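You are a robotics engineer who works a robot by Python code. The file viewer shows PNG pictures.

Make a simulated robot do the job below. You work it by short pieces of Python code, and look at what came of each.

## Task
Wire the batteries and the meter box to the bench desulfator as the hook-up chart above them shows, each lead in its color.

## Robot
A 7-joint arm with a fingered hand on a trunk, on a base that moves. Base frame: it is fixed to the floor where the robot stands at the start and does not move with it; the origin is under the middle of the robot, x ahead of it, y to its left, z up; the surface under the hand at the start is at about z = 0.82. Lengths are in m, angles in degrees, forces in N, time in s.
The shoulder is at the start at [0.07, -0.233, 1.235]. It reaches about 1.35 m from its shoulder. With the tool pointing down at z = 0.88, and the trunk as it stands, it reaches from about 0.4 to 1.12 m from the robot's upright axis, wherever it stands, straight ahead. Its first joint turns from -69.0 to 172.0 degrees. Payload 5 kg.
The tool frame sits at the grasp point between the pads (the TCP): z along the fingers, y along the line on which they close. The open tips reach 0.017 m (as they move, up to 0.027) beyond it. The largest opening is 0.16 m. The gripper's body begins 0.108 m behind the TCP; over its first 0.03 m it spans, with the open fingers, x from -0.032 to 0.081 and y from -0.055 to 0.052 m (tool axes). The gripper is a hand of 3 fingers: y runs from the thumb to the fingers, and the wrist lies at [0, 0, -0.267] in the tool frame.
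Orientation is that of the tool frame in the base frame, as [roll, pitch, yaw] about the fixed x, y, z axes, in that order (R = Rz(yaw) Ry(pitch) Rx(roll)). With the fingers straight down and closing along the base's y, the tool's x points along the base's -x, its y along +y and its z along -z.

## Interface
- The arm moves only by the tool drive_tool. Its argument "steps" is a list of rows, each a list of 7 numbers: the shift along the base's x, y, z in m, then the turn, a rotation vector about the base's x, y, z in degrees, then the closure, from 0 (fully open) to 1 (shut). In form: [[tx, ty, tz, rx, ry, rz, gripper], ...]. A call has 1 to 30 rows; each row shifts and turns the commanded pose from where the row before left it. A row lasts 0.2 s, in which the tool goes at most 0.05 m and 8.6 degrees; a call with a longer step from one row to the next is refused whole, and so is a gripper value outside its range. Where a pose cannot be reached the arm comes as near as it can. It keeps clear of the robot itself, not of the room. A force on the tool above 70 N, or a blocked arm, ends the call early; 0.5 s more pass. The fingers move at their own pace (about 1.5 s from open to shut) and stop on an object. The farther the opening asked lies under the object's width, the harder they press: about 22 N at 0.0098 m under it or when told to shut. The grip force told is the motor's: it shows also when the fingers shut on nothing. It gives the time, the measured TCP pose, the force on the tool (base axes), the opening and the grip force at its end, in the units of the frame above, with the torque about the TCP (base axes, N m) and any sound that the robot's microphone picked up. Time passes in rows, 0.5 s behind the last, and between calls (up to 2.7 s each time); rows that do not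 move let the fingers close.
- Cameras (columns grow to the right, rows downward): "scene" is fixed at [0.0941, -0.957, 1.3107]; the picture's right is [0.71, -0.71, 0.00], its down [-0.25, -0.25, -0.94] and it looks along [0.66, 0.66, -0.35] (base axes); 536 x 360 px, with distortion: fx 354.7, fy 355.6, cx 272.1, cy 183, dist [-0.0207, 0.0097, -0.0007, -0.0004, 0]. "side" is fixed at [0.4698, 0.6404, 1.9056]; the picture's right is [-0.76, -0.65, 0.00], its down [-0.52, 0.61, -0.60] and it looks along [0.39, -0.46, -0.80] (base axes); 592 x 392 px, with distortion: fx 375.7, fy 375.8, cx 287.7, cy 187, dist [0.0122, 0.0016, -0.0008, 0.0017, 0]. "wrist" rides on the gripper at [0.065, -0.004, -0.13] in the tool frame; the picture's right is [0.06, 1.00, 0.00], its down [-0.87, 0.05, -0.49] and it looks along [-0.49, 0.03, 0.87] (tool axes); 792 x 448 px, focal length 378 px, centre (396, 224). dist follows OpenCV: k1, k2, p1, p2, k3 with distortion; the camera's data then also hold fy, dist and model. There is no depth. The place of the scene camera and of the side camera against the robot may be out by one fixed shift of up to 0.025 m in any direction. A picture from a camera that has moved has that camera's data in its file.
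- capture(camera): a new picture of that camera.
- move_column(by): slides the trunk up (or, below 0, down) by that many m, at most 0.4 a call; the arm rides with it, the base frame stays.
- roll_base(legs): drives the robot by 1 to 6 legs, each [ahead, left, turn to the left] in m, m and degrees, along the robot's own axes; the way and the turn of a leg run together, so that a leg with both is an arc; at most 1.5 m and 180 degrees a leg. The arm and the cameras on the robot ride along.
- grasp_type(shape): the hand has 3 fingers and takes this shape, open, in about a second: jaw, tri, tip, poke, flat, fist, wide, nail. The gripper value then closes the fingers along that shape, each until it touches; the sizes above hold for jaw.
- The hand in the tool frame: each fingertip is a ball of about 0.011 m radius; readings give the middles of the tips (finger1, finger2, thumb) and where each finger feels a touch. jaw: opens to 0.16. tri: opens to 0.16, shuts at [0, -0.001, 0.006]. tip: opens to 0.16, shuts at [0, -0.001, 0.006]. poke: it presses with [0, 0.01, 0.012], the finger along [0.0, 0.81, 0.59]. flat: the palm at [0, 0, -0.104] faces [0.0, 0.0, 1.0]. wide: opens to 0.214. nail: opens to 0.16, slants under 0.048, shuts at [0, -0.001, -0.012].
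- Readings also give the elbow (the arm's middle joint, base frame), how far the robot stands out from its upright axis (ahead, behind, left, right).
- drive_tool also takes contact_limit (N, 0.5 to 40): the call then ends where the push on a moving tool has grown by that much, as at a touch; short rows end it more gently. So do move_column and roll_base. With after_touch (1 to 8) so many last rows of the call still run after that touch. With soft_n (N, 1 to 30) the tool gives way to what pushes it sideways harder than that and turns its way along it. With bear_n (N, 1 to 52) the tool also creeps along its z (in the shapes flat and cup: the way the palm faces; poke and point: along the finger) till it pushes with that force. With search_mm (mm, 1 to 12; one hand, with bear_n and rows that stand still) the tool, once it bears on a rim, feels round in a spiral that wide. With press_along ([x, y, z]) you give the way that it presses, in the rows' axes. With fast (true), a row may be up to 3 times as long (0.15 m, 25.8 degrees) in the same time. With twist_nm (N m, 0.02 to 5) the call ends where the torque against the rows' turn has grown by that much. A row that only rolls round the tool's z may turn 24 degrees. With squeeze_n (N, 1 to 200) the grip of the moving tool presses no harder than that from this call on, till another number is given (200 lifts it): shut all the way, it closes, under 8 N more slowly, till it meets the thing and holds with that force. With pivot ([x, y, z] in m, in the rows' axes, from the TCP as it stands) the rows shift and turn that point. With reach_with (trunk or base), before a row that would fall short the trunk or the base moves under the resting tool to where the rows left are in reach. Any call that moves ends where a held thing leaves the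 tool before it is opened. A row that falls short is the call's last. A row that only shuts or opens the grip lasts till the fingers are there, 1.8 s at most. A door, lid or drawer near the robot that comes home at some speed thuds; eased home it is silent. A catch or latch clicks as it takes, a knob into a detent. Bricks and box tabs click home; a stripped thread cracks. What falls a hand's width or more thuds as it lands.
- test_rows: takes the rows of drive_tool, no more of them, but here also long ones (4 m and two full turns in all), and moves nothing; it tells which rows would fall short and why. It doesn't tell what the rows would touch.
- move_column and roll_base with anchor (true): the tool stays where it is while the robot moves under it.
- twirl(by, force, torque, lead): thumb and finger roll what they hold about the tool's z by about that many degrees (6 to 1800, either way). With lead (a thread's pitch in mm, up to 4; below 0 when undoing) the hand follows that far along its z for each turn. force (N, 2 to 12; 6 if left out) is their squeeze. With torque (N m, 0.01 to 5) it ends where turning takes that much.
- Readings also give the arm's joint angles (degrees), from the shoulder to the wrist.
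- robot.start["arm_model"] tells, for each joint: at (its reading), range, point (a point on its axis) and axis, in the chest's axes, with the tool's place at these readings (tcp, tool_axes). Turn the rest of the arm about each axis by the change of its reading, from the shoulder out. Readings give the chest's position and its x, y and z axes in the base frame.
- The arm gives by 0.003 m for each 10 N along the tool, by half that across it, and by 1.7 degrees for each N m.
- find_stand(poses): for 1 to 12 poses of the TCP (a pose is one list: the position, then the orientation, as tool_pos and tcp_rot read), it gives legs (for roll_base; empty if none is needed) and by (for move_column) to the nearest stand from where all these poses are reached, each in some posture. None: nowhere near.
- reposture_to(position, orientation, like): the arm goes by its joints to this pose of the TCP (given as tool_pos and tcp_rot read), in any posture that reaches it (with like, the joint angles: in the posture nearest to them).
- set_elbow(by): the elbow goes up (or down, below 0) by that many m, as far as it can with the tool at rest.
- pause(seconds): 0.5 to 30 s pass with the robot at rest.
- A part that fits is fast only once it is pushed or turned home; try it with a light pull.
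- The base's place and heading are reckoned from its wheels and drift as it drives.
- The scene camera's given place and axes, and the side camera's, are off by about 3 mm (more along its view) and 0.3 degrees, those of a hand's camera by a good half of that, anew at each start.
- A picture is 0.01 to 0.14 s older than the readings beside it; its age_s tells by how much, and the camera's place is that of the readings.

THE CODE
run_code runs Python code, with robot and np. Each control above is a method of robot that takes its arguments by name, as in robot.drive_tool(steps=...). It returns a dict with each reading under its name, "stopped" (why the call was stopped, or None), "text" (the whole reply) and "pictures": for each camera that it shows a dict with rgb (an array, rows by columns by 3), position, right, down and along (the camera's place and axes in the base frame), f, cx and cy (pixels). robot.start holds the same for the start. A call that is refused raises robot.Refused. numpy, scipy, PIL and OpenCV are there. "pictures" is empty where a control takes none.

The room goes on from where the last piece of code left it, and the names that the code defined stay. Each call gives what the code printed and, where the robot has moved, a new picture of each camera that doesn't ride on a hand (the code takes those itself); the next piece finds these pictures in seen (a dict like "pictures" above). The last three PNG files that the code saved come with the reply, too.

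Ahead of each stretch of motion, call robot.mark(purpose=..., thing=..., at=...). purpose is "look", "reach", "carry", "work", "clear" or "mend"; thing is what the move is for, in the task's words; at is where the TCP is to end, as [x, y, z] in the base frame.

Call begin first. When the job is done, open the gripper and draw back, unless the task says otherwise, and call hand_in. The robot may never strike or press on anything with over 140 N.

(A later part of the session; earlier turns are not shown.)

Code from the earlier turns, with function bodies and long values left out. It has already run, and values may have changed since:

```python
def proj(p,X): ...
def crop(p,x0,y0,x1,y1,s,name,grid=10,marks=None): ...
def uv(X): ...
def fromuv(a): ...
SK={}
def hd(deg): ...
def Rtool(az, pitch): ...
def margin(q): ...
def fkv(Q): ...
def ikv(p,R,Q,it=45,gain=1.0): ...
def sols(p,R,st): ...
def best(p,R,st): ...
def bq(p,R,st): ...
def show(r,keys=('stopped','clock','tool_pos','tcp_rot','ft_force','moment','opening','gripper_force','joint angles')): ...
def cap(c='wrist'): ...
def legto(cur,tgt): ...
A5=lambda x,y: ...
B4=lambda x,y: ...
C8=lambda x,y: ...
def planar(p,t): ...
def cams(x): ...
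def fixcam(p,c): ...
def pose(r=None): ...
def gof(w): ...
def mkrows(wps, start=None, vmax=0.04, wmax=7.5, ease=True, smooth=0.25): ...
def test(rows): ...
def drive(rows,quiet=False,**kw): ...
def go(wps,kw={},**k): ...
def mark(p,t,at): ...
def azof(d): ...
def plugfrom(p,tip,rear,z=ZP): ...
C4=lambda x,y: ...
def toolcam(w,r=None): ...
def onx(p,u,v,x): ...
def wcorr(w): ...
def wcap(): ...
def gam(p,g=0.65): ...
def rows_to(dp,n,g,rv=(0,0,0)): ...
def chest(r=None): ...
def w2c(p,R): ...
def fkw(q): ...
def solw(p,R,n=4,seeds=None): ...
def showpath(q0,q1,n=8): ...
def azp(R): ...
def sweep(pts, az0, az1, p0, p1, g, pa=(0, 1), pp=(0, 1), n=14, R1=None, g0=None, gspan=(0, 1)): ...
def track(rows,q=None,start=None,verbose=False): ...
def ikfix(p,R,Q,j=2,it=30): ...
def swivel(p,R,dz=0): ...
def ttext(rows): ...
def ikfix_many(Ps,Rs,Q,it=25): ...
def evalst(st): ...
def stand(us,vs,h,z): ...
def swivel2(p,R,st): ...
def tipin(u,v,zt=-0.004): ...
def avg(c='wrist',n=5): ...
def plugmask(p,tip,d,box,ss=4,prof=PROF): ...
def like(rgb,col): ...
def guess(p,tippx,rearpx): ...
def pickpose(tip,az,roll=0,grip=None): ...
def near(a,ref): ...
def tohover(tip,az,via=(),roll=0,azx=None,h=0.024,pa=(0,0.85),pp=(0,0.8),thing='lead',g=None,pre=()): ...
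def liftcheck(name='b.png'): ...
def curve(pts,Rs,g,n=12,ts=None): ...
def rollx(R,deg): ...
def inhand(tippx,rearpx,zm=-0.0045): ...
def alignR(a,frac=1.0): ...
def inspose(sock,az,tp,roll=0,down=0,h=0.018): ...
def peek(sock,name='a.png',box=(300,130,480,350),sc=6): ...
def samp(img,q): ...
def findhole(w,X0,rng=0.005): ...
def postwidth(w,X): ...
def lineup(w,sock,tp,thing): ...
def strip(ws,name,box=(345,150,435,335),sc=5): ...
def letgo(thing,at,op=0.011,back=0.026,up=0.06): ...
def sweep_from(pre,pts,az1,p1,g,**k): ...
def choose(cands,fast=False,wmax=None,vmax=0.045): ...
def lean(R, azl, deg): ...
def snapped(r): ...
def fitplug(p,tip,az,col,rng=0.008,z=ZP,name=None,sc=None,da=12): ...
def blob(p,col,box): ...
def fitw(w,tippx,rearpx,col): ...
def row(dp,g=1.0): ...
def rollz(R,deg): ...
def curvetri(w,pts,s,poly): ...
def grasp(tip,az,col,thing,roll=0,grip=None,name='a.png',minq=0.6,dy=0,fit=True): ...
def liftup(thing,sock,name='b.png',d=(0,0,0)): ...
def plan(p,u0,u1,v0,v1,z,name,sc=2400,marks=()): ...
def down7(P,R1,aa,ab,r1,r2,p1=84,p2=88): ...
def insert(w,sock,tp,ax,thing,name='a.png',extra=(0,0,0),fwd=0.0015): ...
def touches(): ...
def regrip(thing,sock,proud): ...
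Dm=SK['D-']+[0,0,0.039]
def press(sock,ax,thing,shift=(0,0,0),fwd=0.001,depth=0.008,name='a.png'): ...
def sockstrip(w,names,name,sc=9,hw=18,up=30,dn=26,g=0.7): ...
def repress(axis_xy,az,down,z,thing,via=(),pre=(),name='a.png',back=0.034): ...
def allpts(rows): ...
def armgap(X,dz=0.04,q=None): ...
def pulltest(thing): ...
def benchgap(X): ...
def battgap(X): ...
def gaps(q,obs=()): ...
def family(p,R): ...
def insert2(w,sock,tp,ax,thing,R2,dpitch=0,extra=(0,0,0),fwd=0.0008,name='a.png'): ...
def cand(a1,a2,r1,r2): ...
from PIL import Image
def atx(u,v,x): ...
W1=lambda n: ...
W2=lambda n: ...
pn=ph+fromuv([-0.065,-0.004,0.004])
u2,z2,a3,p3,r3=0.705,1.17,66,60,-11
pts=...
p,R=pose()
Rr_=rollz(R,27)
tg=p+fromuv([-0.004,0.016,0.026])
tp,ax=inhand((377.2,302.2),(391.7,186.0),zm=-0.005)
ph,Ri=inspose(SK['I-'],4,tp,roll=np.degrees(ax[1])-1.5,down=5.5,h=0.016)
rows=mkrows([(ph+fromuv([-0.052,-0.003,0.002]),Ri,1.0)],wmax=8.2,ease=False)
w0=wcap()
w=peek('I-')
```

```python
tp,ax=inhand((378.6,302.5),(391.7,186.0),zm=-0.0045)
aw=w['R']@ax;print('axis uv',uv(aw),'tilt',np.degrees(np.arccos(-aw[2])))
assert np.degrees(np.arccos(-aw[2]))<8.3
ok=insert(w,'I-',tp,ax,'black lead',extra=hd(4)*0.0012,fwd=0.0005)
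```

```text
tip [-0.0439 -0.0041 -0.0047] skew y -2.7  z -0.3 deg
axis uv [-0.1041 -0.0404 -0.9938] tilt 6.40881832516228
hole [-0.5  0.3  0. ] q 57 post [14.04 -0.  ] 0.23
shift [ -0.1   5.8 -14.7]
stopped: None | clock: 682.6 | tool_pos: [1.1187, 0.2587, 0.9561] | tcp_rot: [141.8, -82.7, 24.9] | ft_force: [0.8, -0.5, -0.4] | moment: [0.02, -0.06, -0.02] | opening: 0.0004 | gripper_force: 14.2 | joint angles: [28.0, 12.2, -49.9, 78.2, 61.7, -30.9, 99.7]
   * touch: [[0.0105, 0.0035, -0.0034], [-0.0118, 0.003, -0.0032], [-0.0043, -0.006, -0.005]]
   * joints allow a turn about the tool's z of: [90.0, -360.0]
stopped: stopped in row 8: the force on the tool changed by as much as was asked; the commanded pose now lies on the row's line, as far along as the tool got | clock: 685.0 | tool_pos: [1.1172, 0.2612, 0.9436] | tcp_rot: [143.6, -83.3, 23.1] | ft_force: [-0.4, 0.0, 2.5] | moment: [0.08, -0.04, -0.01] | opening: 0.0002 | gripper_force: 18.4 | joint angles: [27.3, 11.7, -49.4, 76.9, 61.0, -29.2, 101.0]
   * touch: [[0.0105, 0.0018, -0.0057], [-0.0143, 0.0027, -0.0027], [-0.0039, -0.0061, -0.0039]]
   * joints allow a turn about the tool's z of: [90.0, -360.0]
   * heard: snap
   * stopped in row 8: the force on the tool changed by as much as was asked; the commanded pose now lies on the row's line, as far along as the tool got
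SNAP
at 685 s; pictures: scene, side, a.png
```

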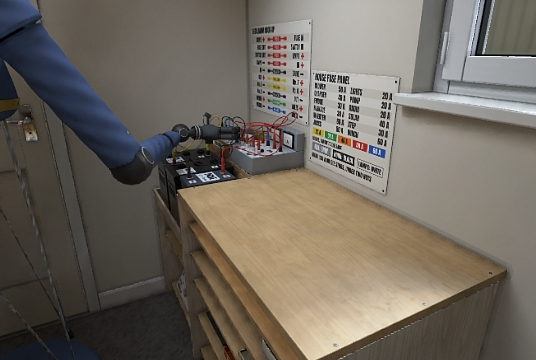

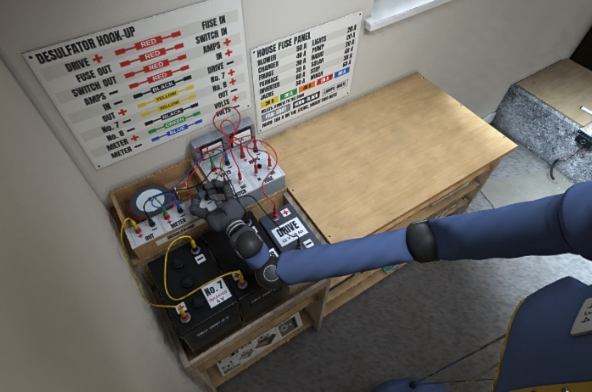

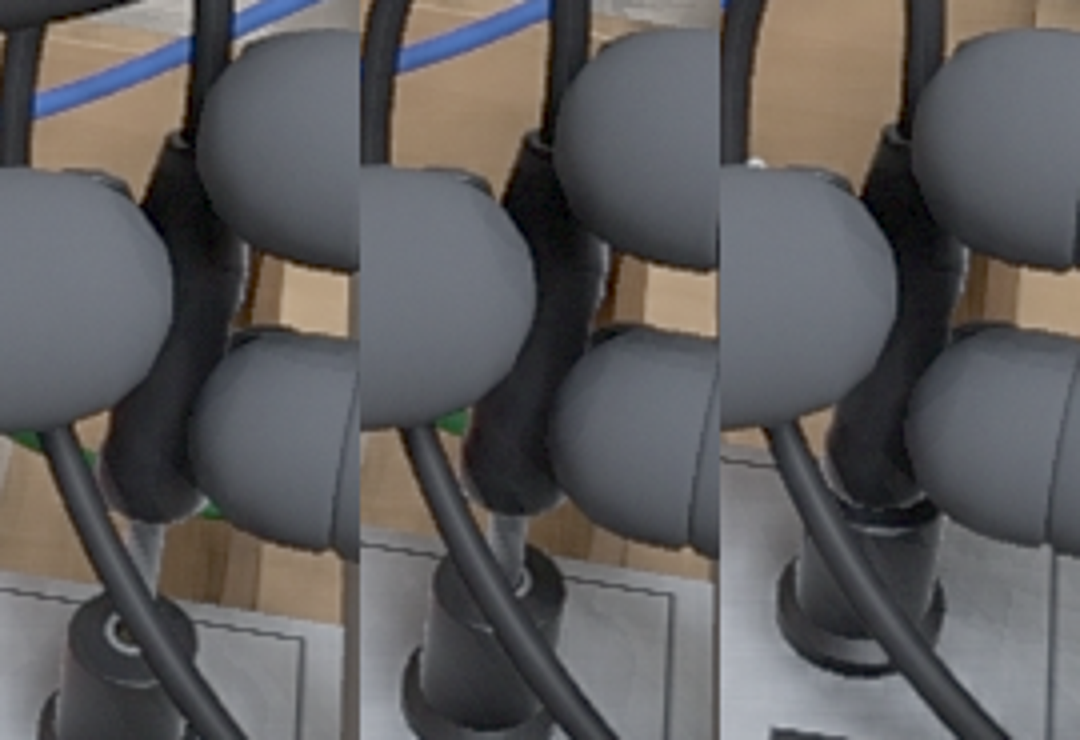

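```python
r=pulltest('black lead');w0=wcap();crop(gam(w0,0.6),340,230,440,330,7,'c.png');print(r['text'][-200:])
```

```text
pull [-0.1, 1.2, -3.3] k 3200 rose 0.0002
heading: [0.1002, 0.274, 8.9]
stands out: [1.018, 0.28, 0.28, 0.421]
chest position: [0.1085, 0.2692, 1.4667]
chest axes: [[0.9879, 0.1548, -0.0045], [-0.1548, 0.9879, 0.0024], [0.0048, -0.0017, 1.0]]
at 686 s; pictures: scene, side, c.png
```

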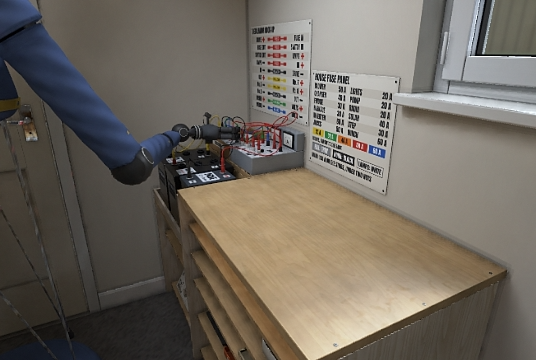

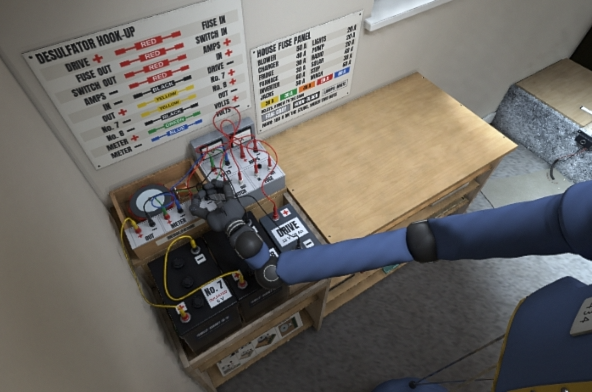

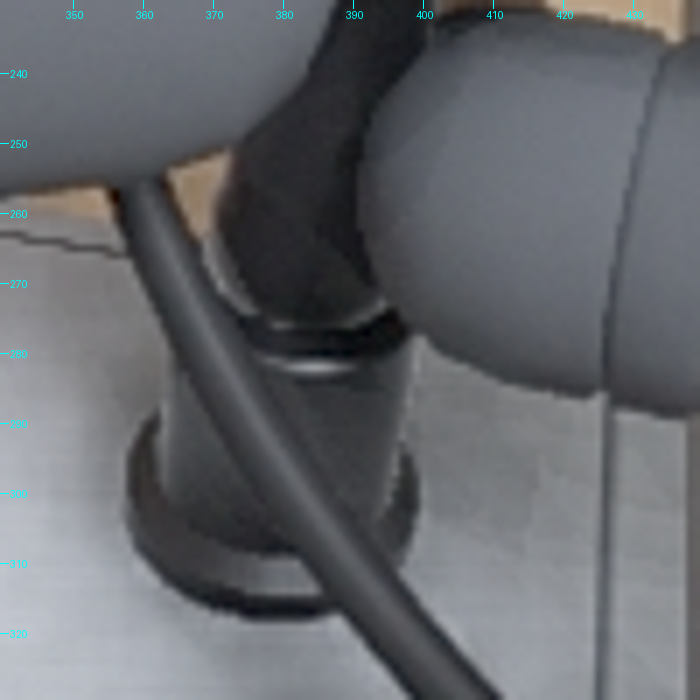

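```python
p,R=pose();tg=fromuv([0.872,0.580,0.962])
pre=letgo('black lead',tg,op=0.013,back=0.030)
rows=choose([[pre[0],(tg,Rtool(3,85),gof(0.030))]],vmax=0.03)
r=drive(rows)
w=avg('wrist',5);Image.fromarray(gam(w,0.8)['rgb']).resize((1584,896),Image.BICUBIC).save('a.png')
print({k:np.round(proj(w,SK[k])).tolist() for k in SK})
```

```text
0 6 [ 14.   4. -39.  90.  63. -20.  87.] 20.3 0.0 every row is in reach
stopped: None | clock: 688.2 | tool_pos: [1.0083, 0.2846, 0.9601] | tcp_rot: [-178.9, -85.0, -16.0] | ft_force: [0.7, 0.5, 0.4] | moment: [0.01, -0.01, 0.0] | opening: 0.0293 | gripper_force: 0.0 | joint angles: [19.3, 9.2, -49.1, 89.5, 71.1, -25.9, 91.4]
   * joints allow a turn about the tool's z of: [90.0, -270.0]
{'O+': [55.0, 151.0], 'O-': [118.0, 156.0], 'M+': [187.0, 161.0], 'M-': [250.0, 166.0], 'I+': [320.0, 172.0], 'I-': [383.0, 177.0], 'V+': [470.0, 133.0], 'V-': [528.0, 138.0], 'A+': [595.0, 143.0], 'A-': [653.0, 148.0], 'SIN': [485.0, 187.0], 'SOUT': [562.0, 193.0], 'FIN': [651.0, 201.0], 'FOUT': [729.0, 207.0], '7+': [-1072.0, 1277.0], '7-': [178.0, 365.0], '8+': [42.0, 1327.0], '8-': [509.0, 391.0], 'D+': [704.0, 465.0], 'D-': [1173.0, 1291.0]}
at 688 s; pictures: scene, side, a.png
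```

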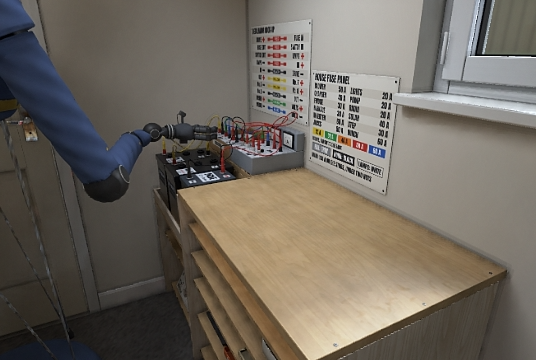

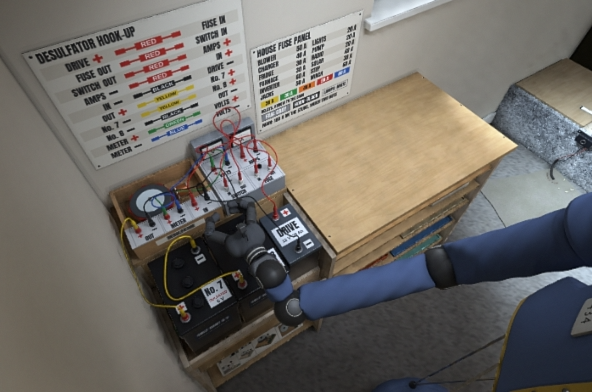

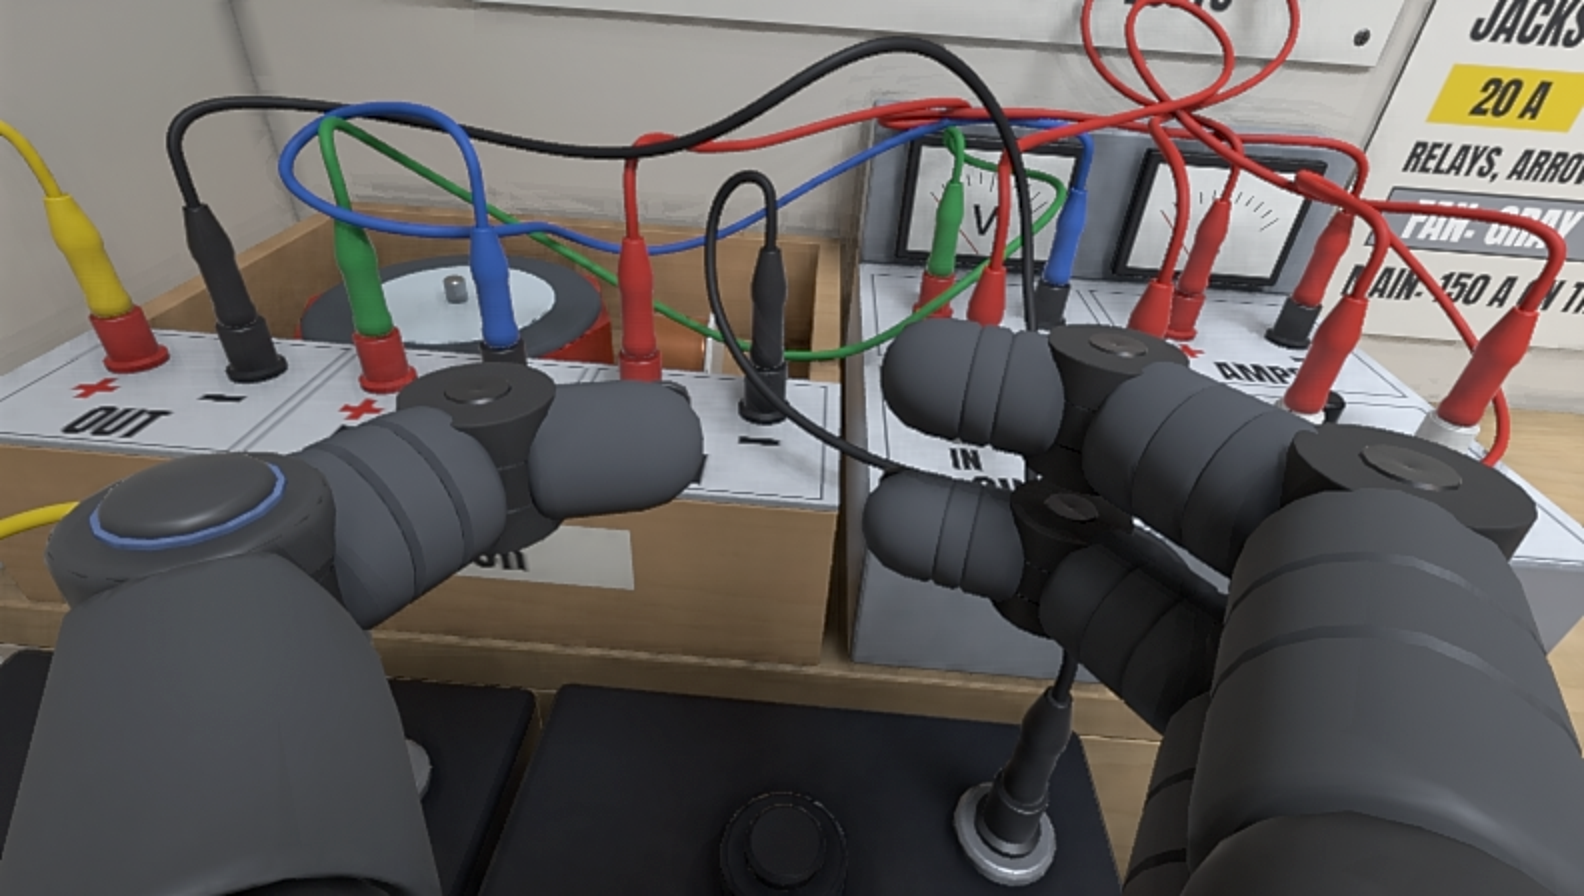

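```python
wA=w
sockstrip(w,['O+','O-','M+','M-','I+'],'a.png',sc=8,g=0.6)
sockstrip(w,['I-','V+','V-','A+','A-'],'b.png',sc=8,g=0.6)
sockstrip(w,['FIN','FOUT','8-'],'c.png',sc=9,g=0.55,hw=24)
```

```text
at 688 s; pictures: a.png, b.png, c.png
```

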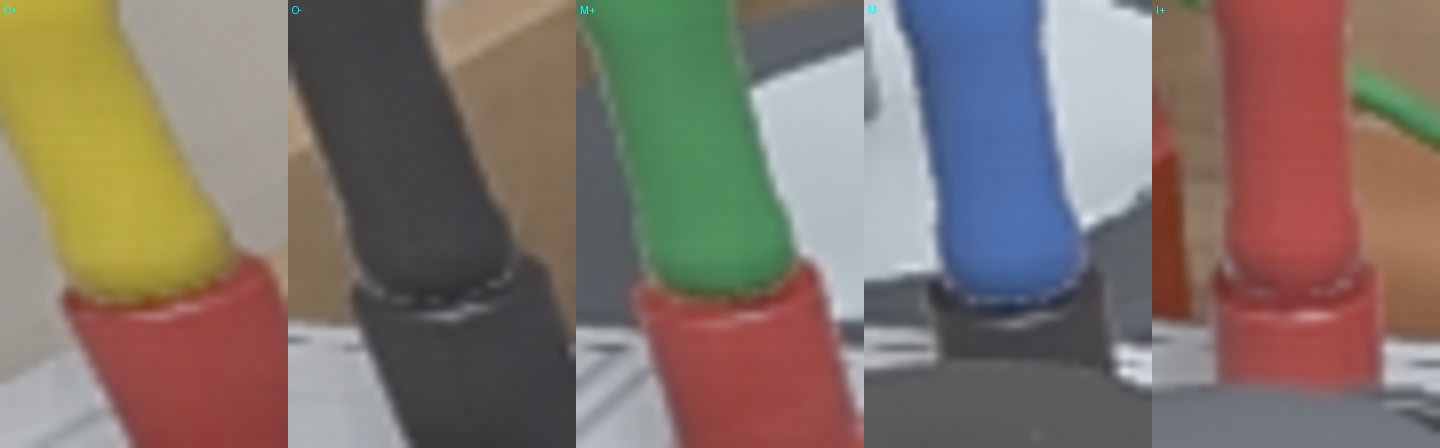

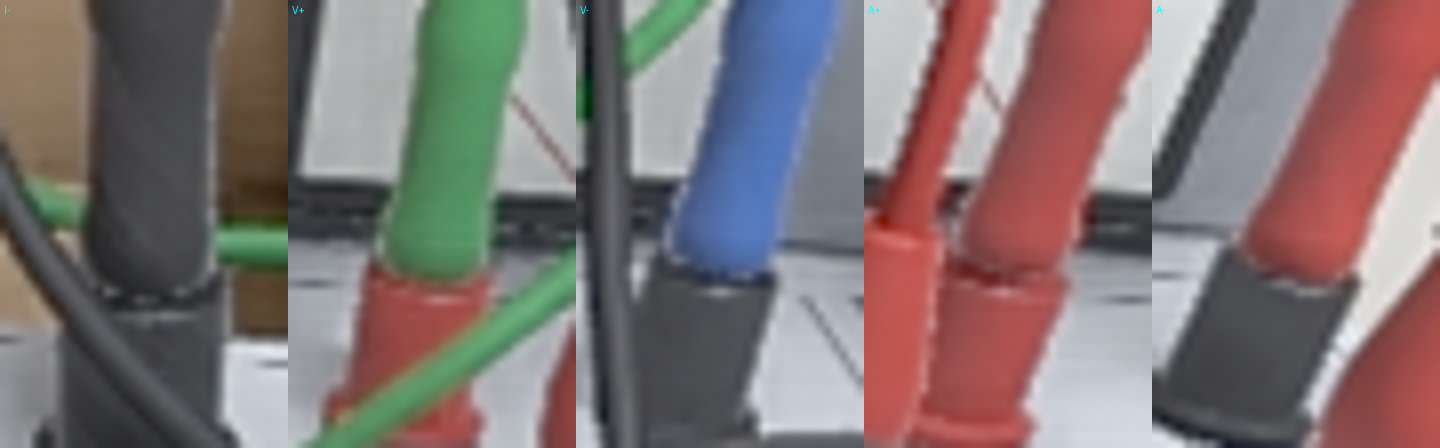

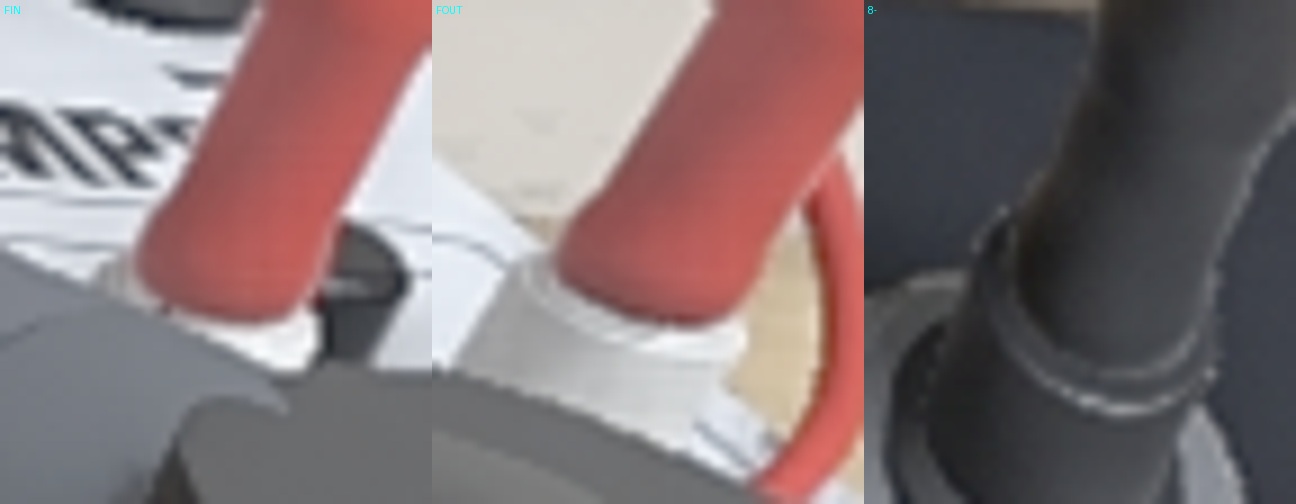

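```python
tg=fromuv([0.755,0.555,0.985]);mark('clear','black lead',tg)
rows=choose([[(pose()[0]+fromuv([-0.04,-0.005,0.018]),Rtool(3,85),gof(0.04)),(tg,Rtool(2,86),gof(0.125))]],vmax=0.03)
r=drive(rows)
w=avg('wrist',5);wB=w;Image.fromarray(gam(w,0.8)['rgb']).resize((1584,896),Image.BICUBIC).save('a.png')
sockstrip(w,['I+','SIN','SOUT','FIN','FOUT'],'b.png',sc=10,g=0.8,hw=14,up=22,dn=20)
sockstrip(w,['7-','8-','D+'],'c.png',sc=10,g=0.55,hw=20)
```

```text
0 7 [  2.  -3. -35. 104.  62. -11.  75.] 16.5 0.0 every row is in reach
stopped: None | clock: 690.1 | tool_pos: [0.8873, 0.2952, 0.9863] | tcp_rot: [175.9, -86.1, -11.8] | ft_force: [-0.3, 0.3, 0.2] | moment: [0.03, 0.01, -0.02] | opening: 0.1154 | gripper_force: 0.0 | joint angles: [5.1, 1.9, -42.1, 103.4, 69.2, -14.2, 76.7]
   * joints allow a turn about the tool's z of: [90.0, -250.0]
at 690 s; pictures: scene, side, a.png, b.png, c.png
```

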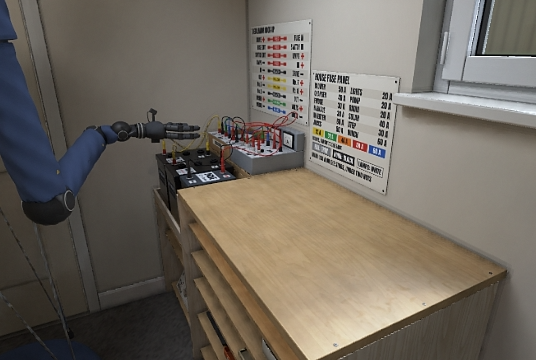

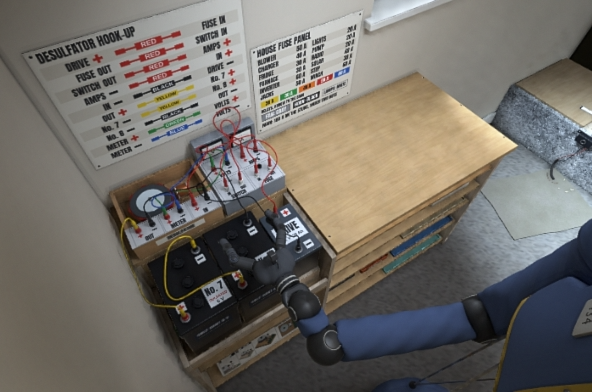

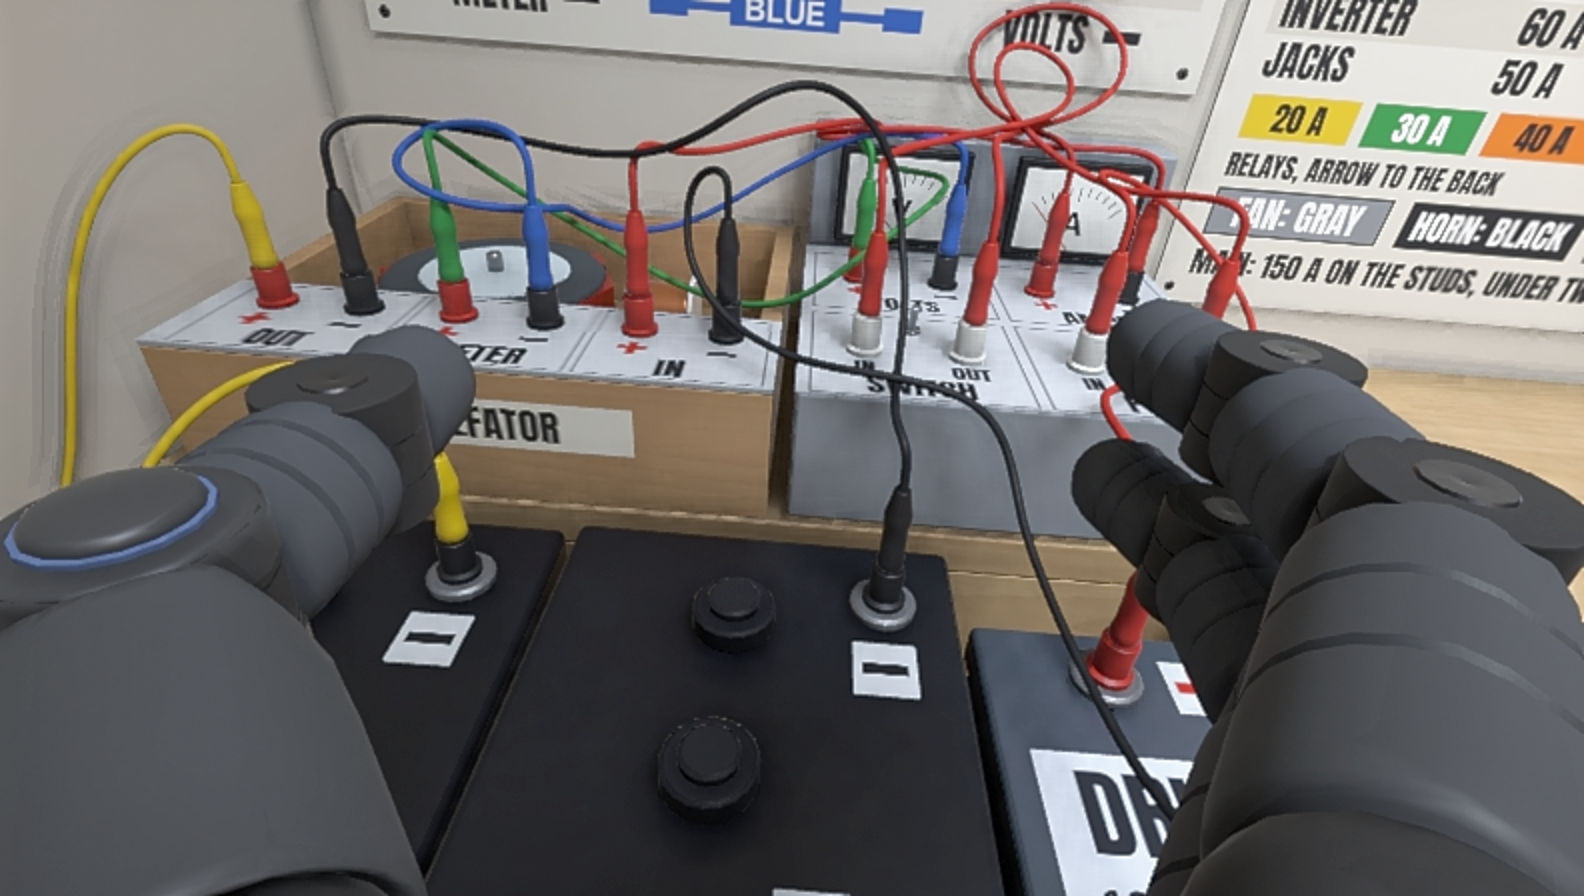

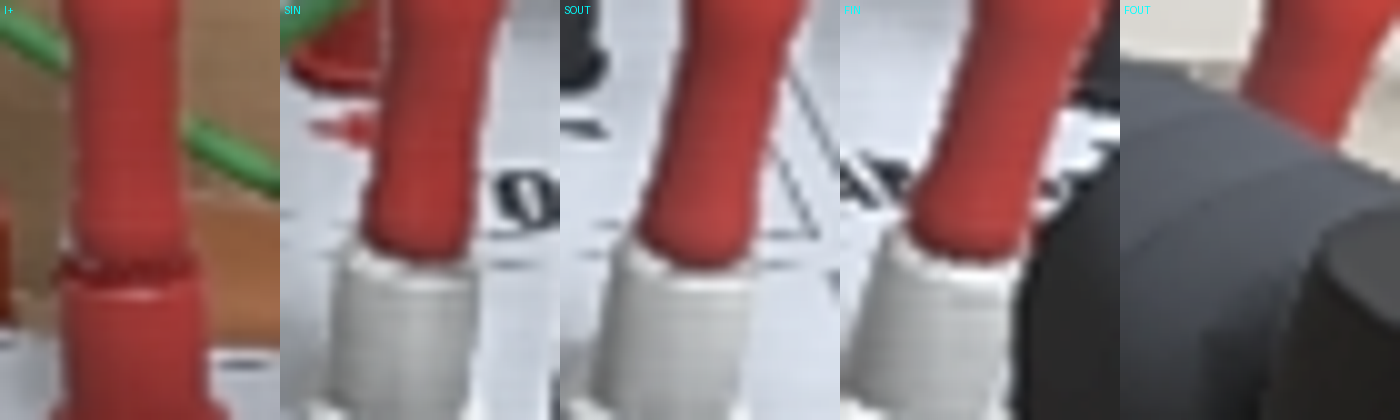

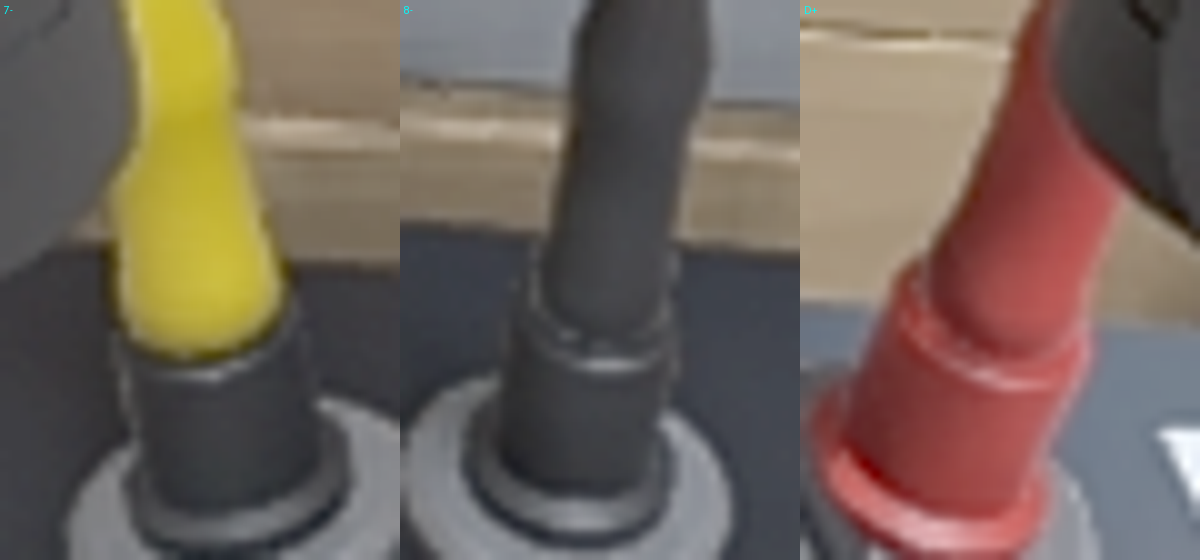

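```python
c=[];T=[]
for (u_,v_,z_,az_,pt) in [(0.56,0.60,1.01,2,86),(0.56,0.59,1.03,5,82),(0.58,0.59,1.03,4,82)]:
    tg=fromuv([u_,v_,z_]);T.append(tg);c.append([(tg,Rtool(az_,pt),0.0)])
rows=choose(c,vmax=0.04)
tg=pose()[0]+np.array(rows)[:,:3].sum(0);print(uv(tg));mark('clear','leads',tg)
r=drive(rows)
w=avg('wrist',5);wC=w;Image.fromarray(gam(w,0.8)['rgb']).resize((1584,896),Image.BICUBIC).save('a.png')
sockstrip(w,['7+','8+','D-'],'b.png',sc=11,g=0.55,hw=20,up=36)
s=avg('side');crop(s,50,0,370,340,4,'c.png',grid=0)
```

```text
0 8 [-12. -12. -46. 110.  66.   4.  65.] 10.7 0.0 every row is in reach
1 8 [-12. -11. -46. 116.  66.  -3.  60.] 11.6 0.0 every row is in reach
2 7 [-10. -12. -45. 115.  66.  -4.  60.] 11.4 0.0 every row is in reach
-> take 2
[0.58 0.59 1.03]
stopped: None | clock: 692.1 | tool_pos: [0.733, 0.3858, 1.0301] | tcp_rot: [179.9, -82.0, -13.6] | ft_force: [0.9, 0.7, 0.0] | moment: [-0.03, 0.04, 0.01] | opening: 0.1596 | gripper_force: 0.0 | joint angles: [-2.6, -5.3, -53.7, 114.2, 79.1, -8.6, 62.3]
   * joints allow a turn about the tool's z of: [20.0, -230.0]
at 692 s; pictures: scene, side, a.png, b.png, c.png
```

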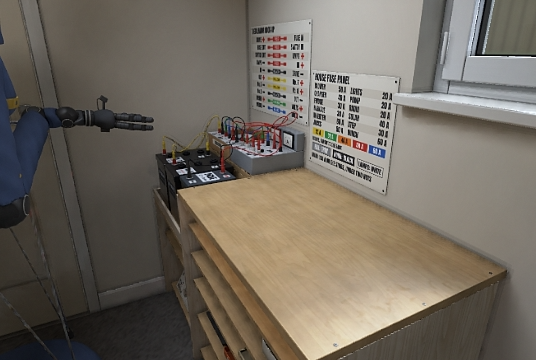

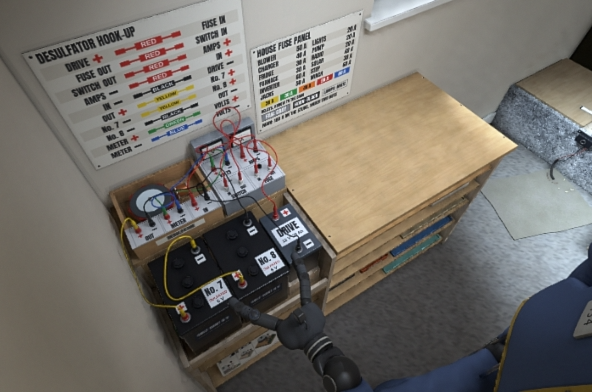

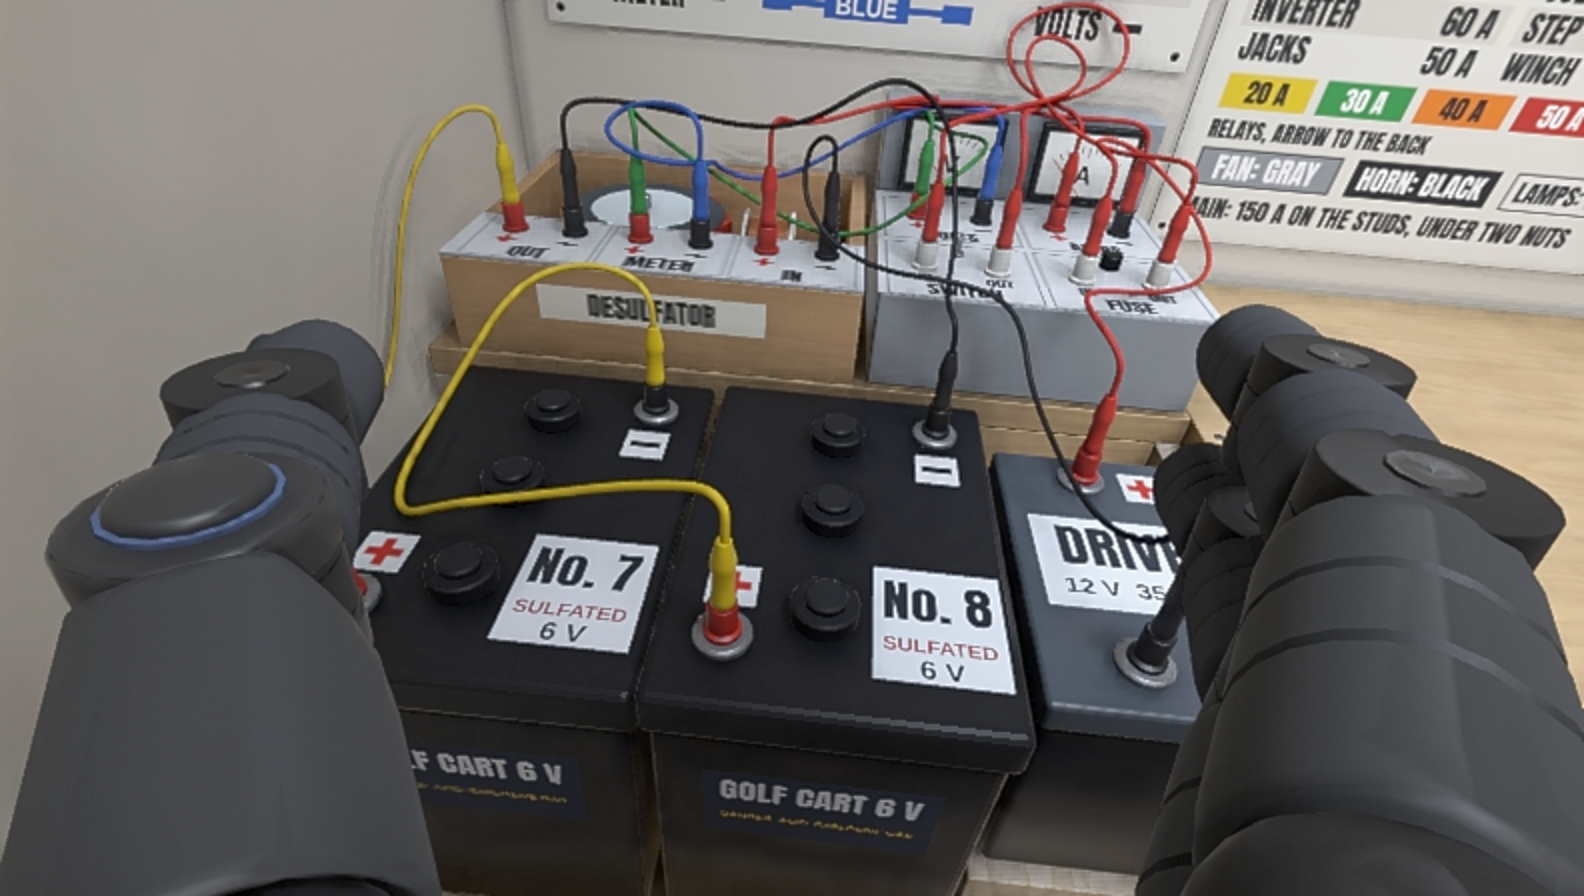

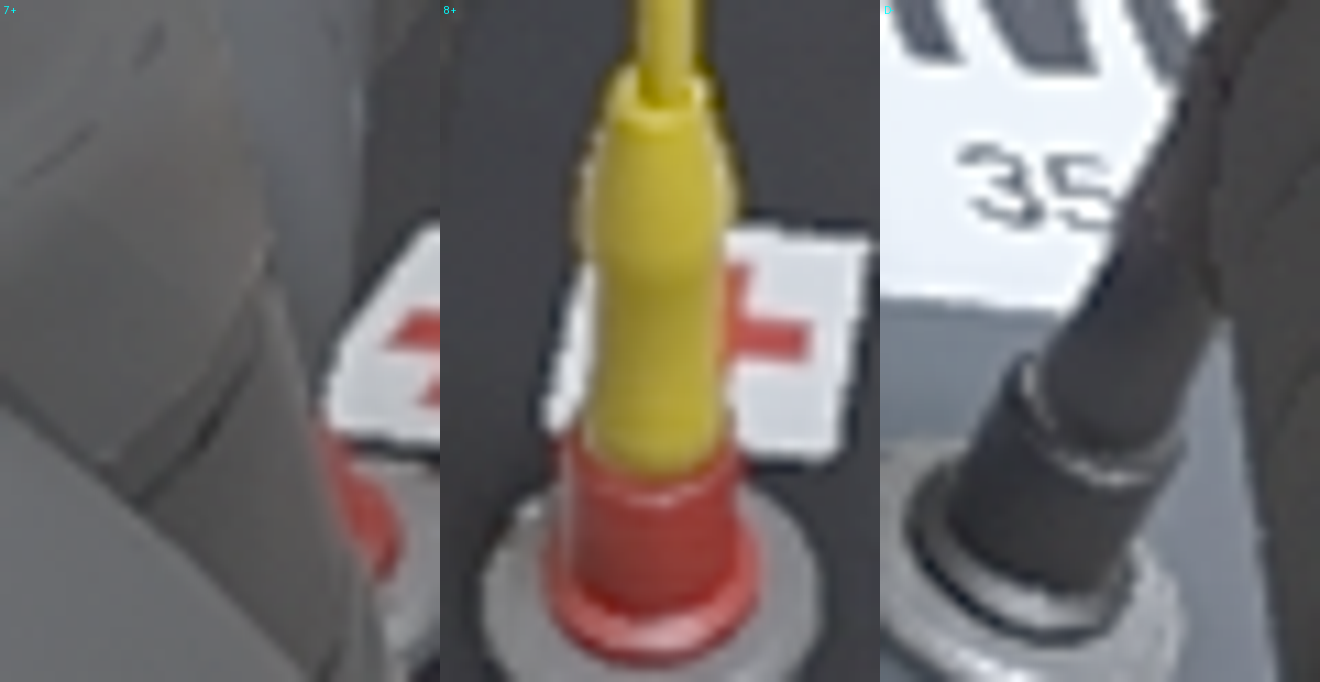

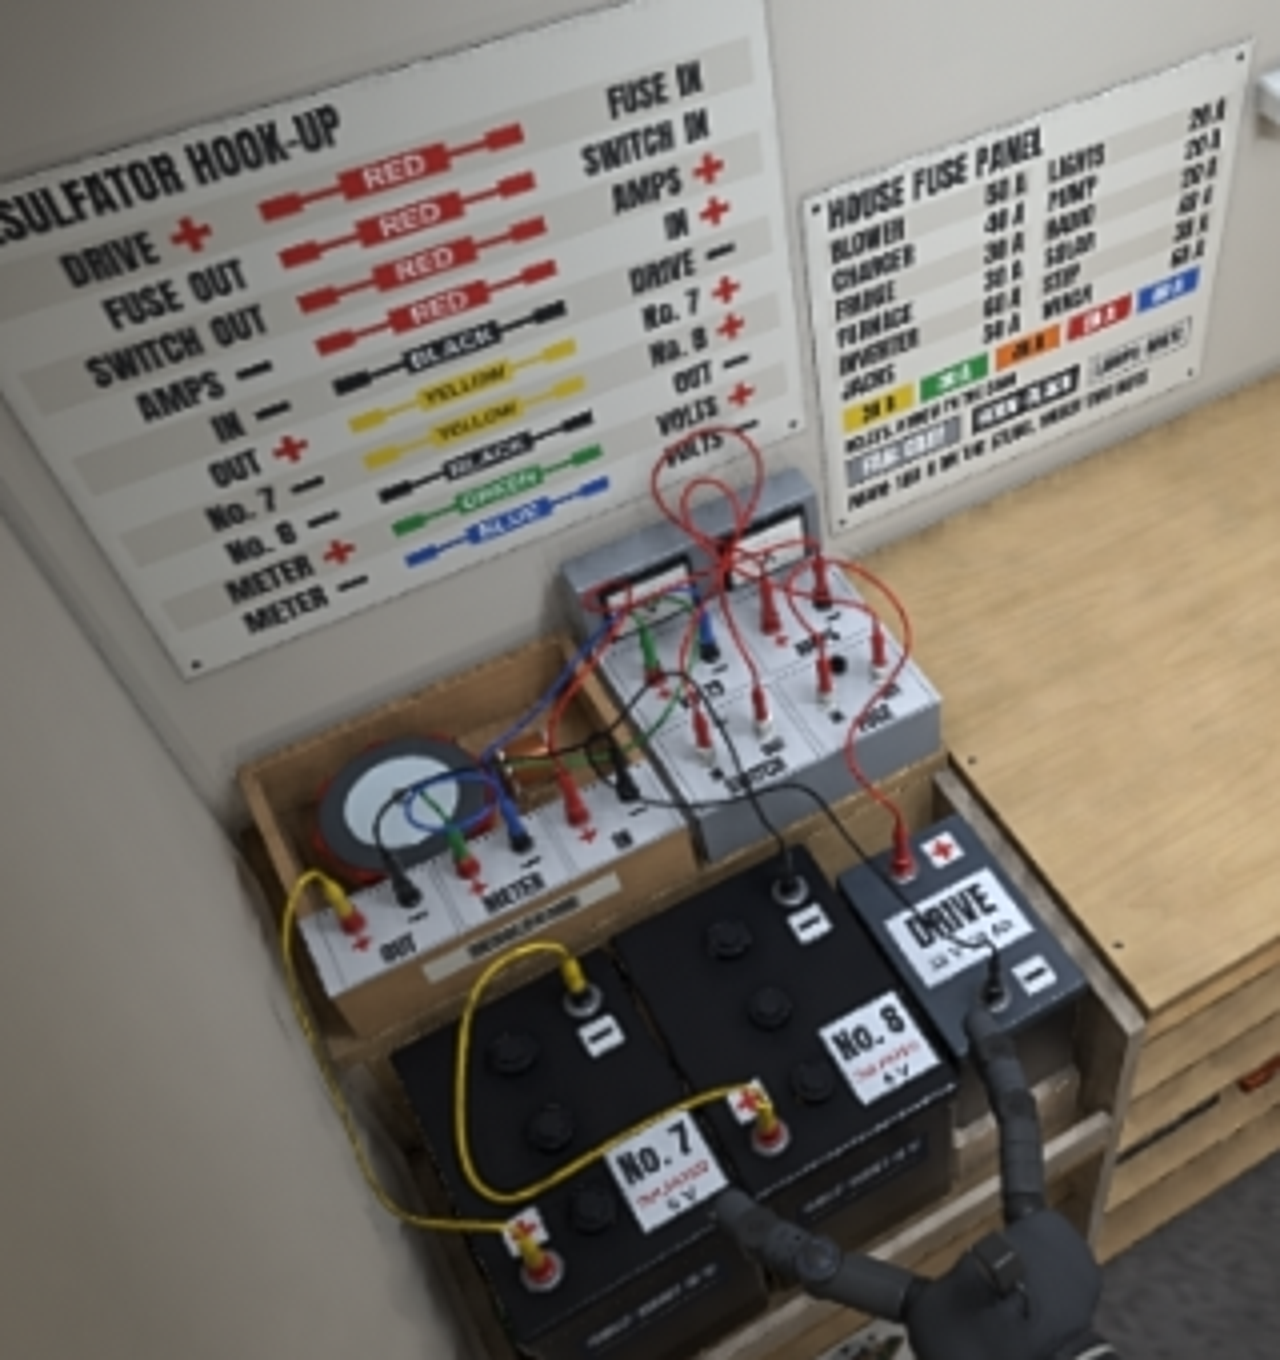

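```python
s=avg('side',8);c=avg('scene',8)
s0=robot.start['pictures']['side']['rgb'];c0=robot.start['pictures']['scene']['rgb']
o=Image.new('RGB',(1600,640))
for i,x in enumerate([s0,s['rgb']]): o.paste(Image.fromarray(x).crop((200,145,280,209)).resize((800,640),Image.BICUBIC),(800*i,0))
o.save('a.png')
crop(gam(c,0.8),155,135,215,190,18,'b.png',grid=5,marks=[proj(c,SK[k]+[0,0,dz]) for k in ['7+','8+','D-','7-'] for dz in (0,0.042)])
o=Image.new('RGB',(1184+592,392*2+400))
o=Image.fromarray(np.concatenate([s0,s['rgb']],1)).resize((1776,588),Image.BICUBIC);o2=Image.fromarray(np.concatenate([c0,c['rgb']],1)).resize((1776,596),Image.BICUBIC)
oo=Image.new('RGB',(1776,1184));oo.paste(o,(0,0));oo.paste(o2,(0,588));oo.save('c.png')
```

```text
at 692 s; pictures: a.png, b.png, c.png
```

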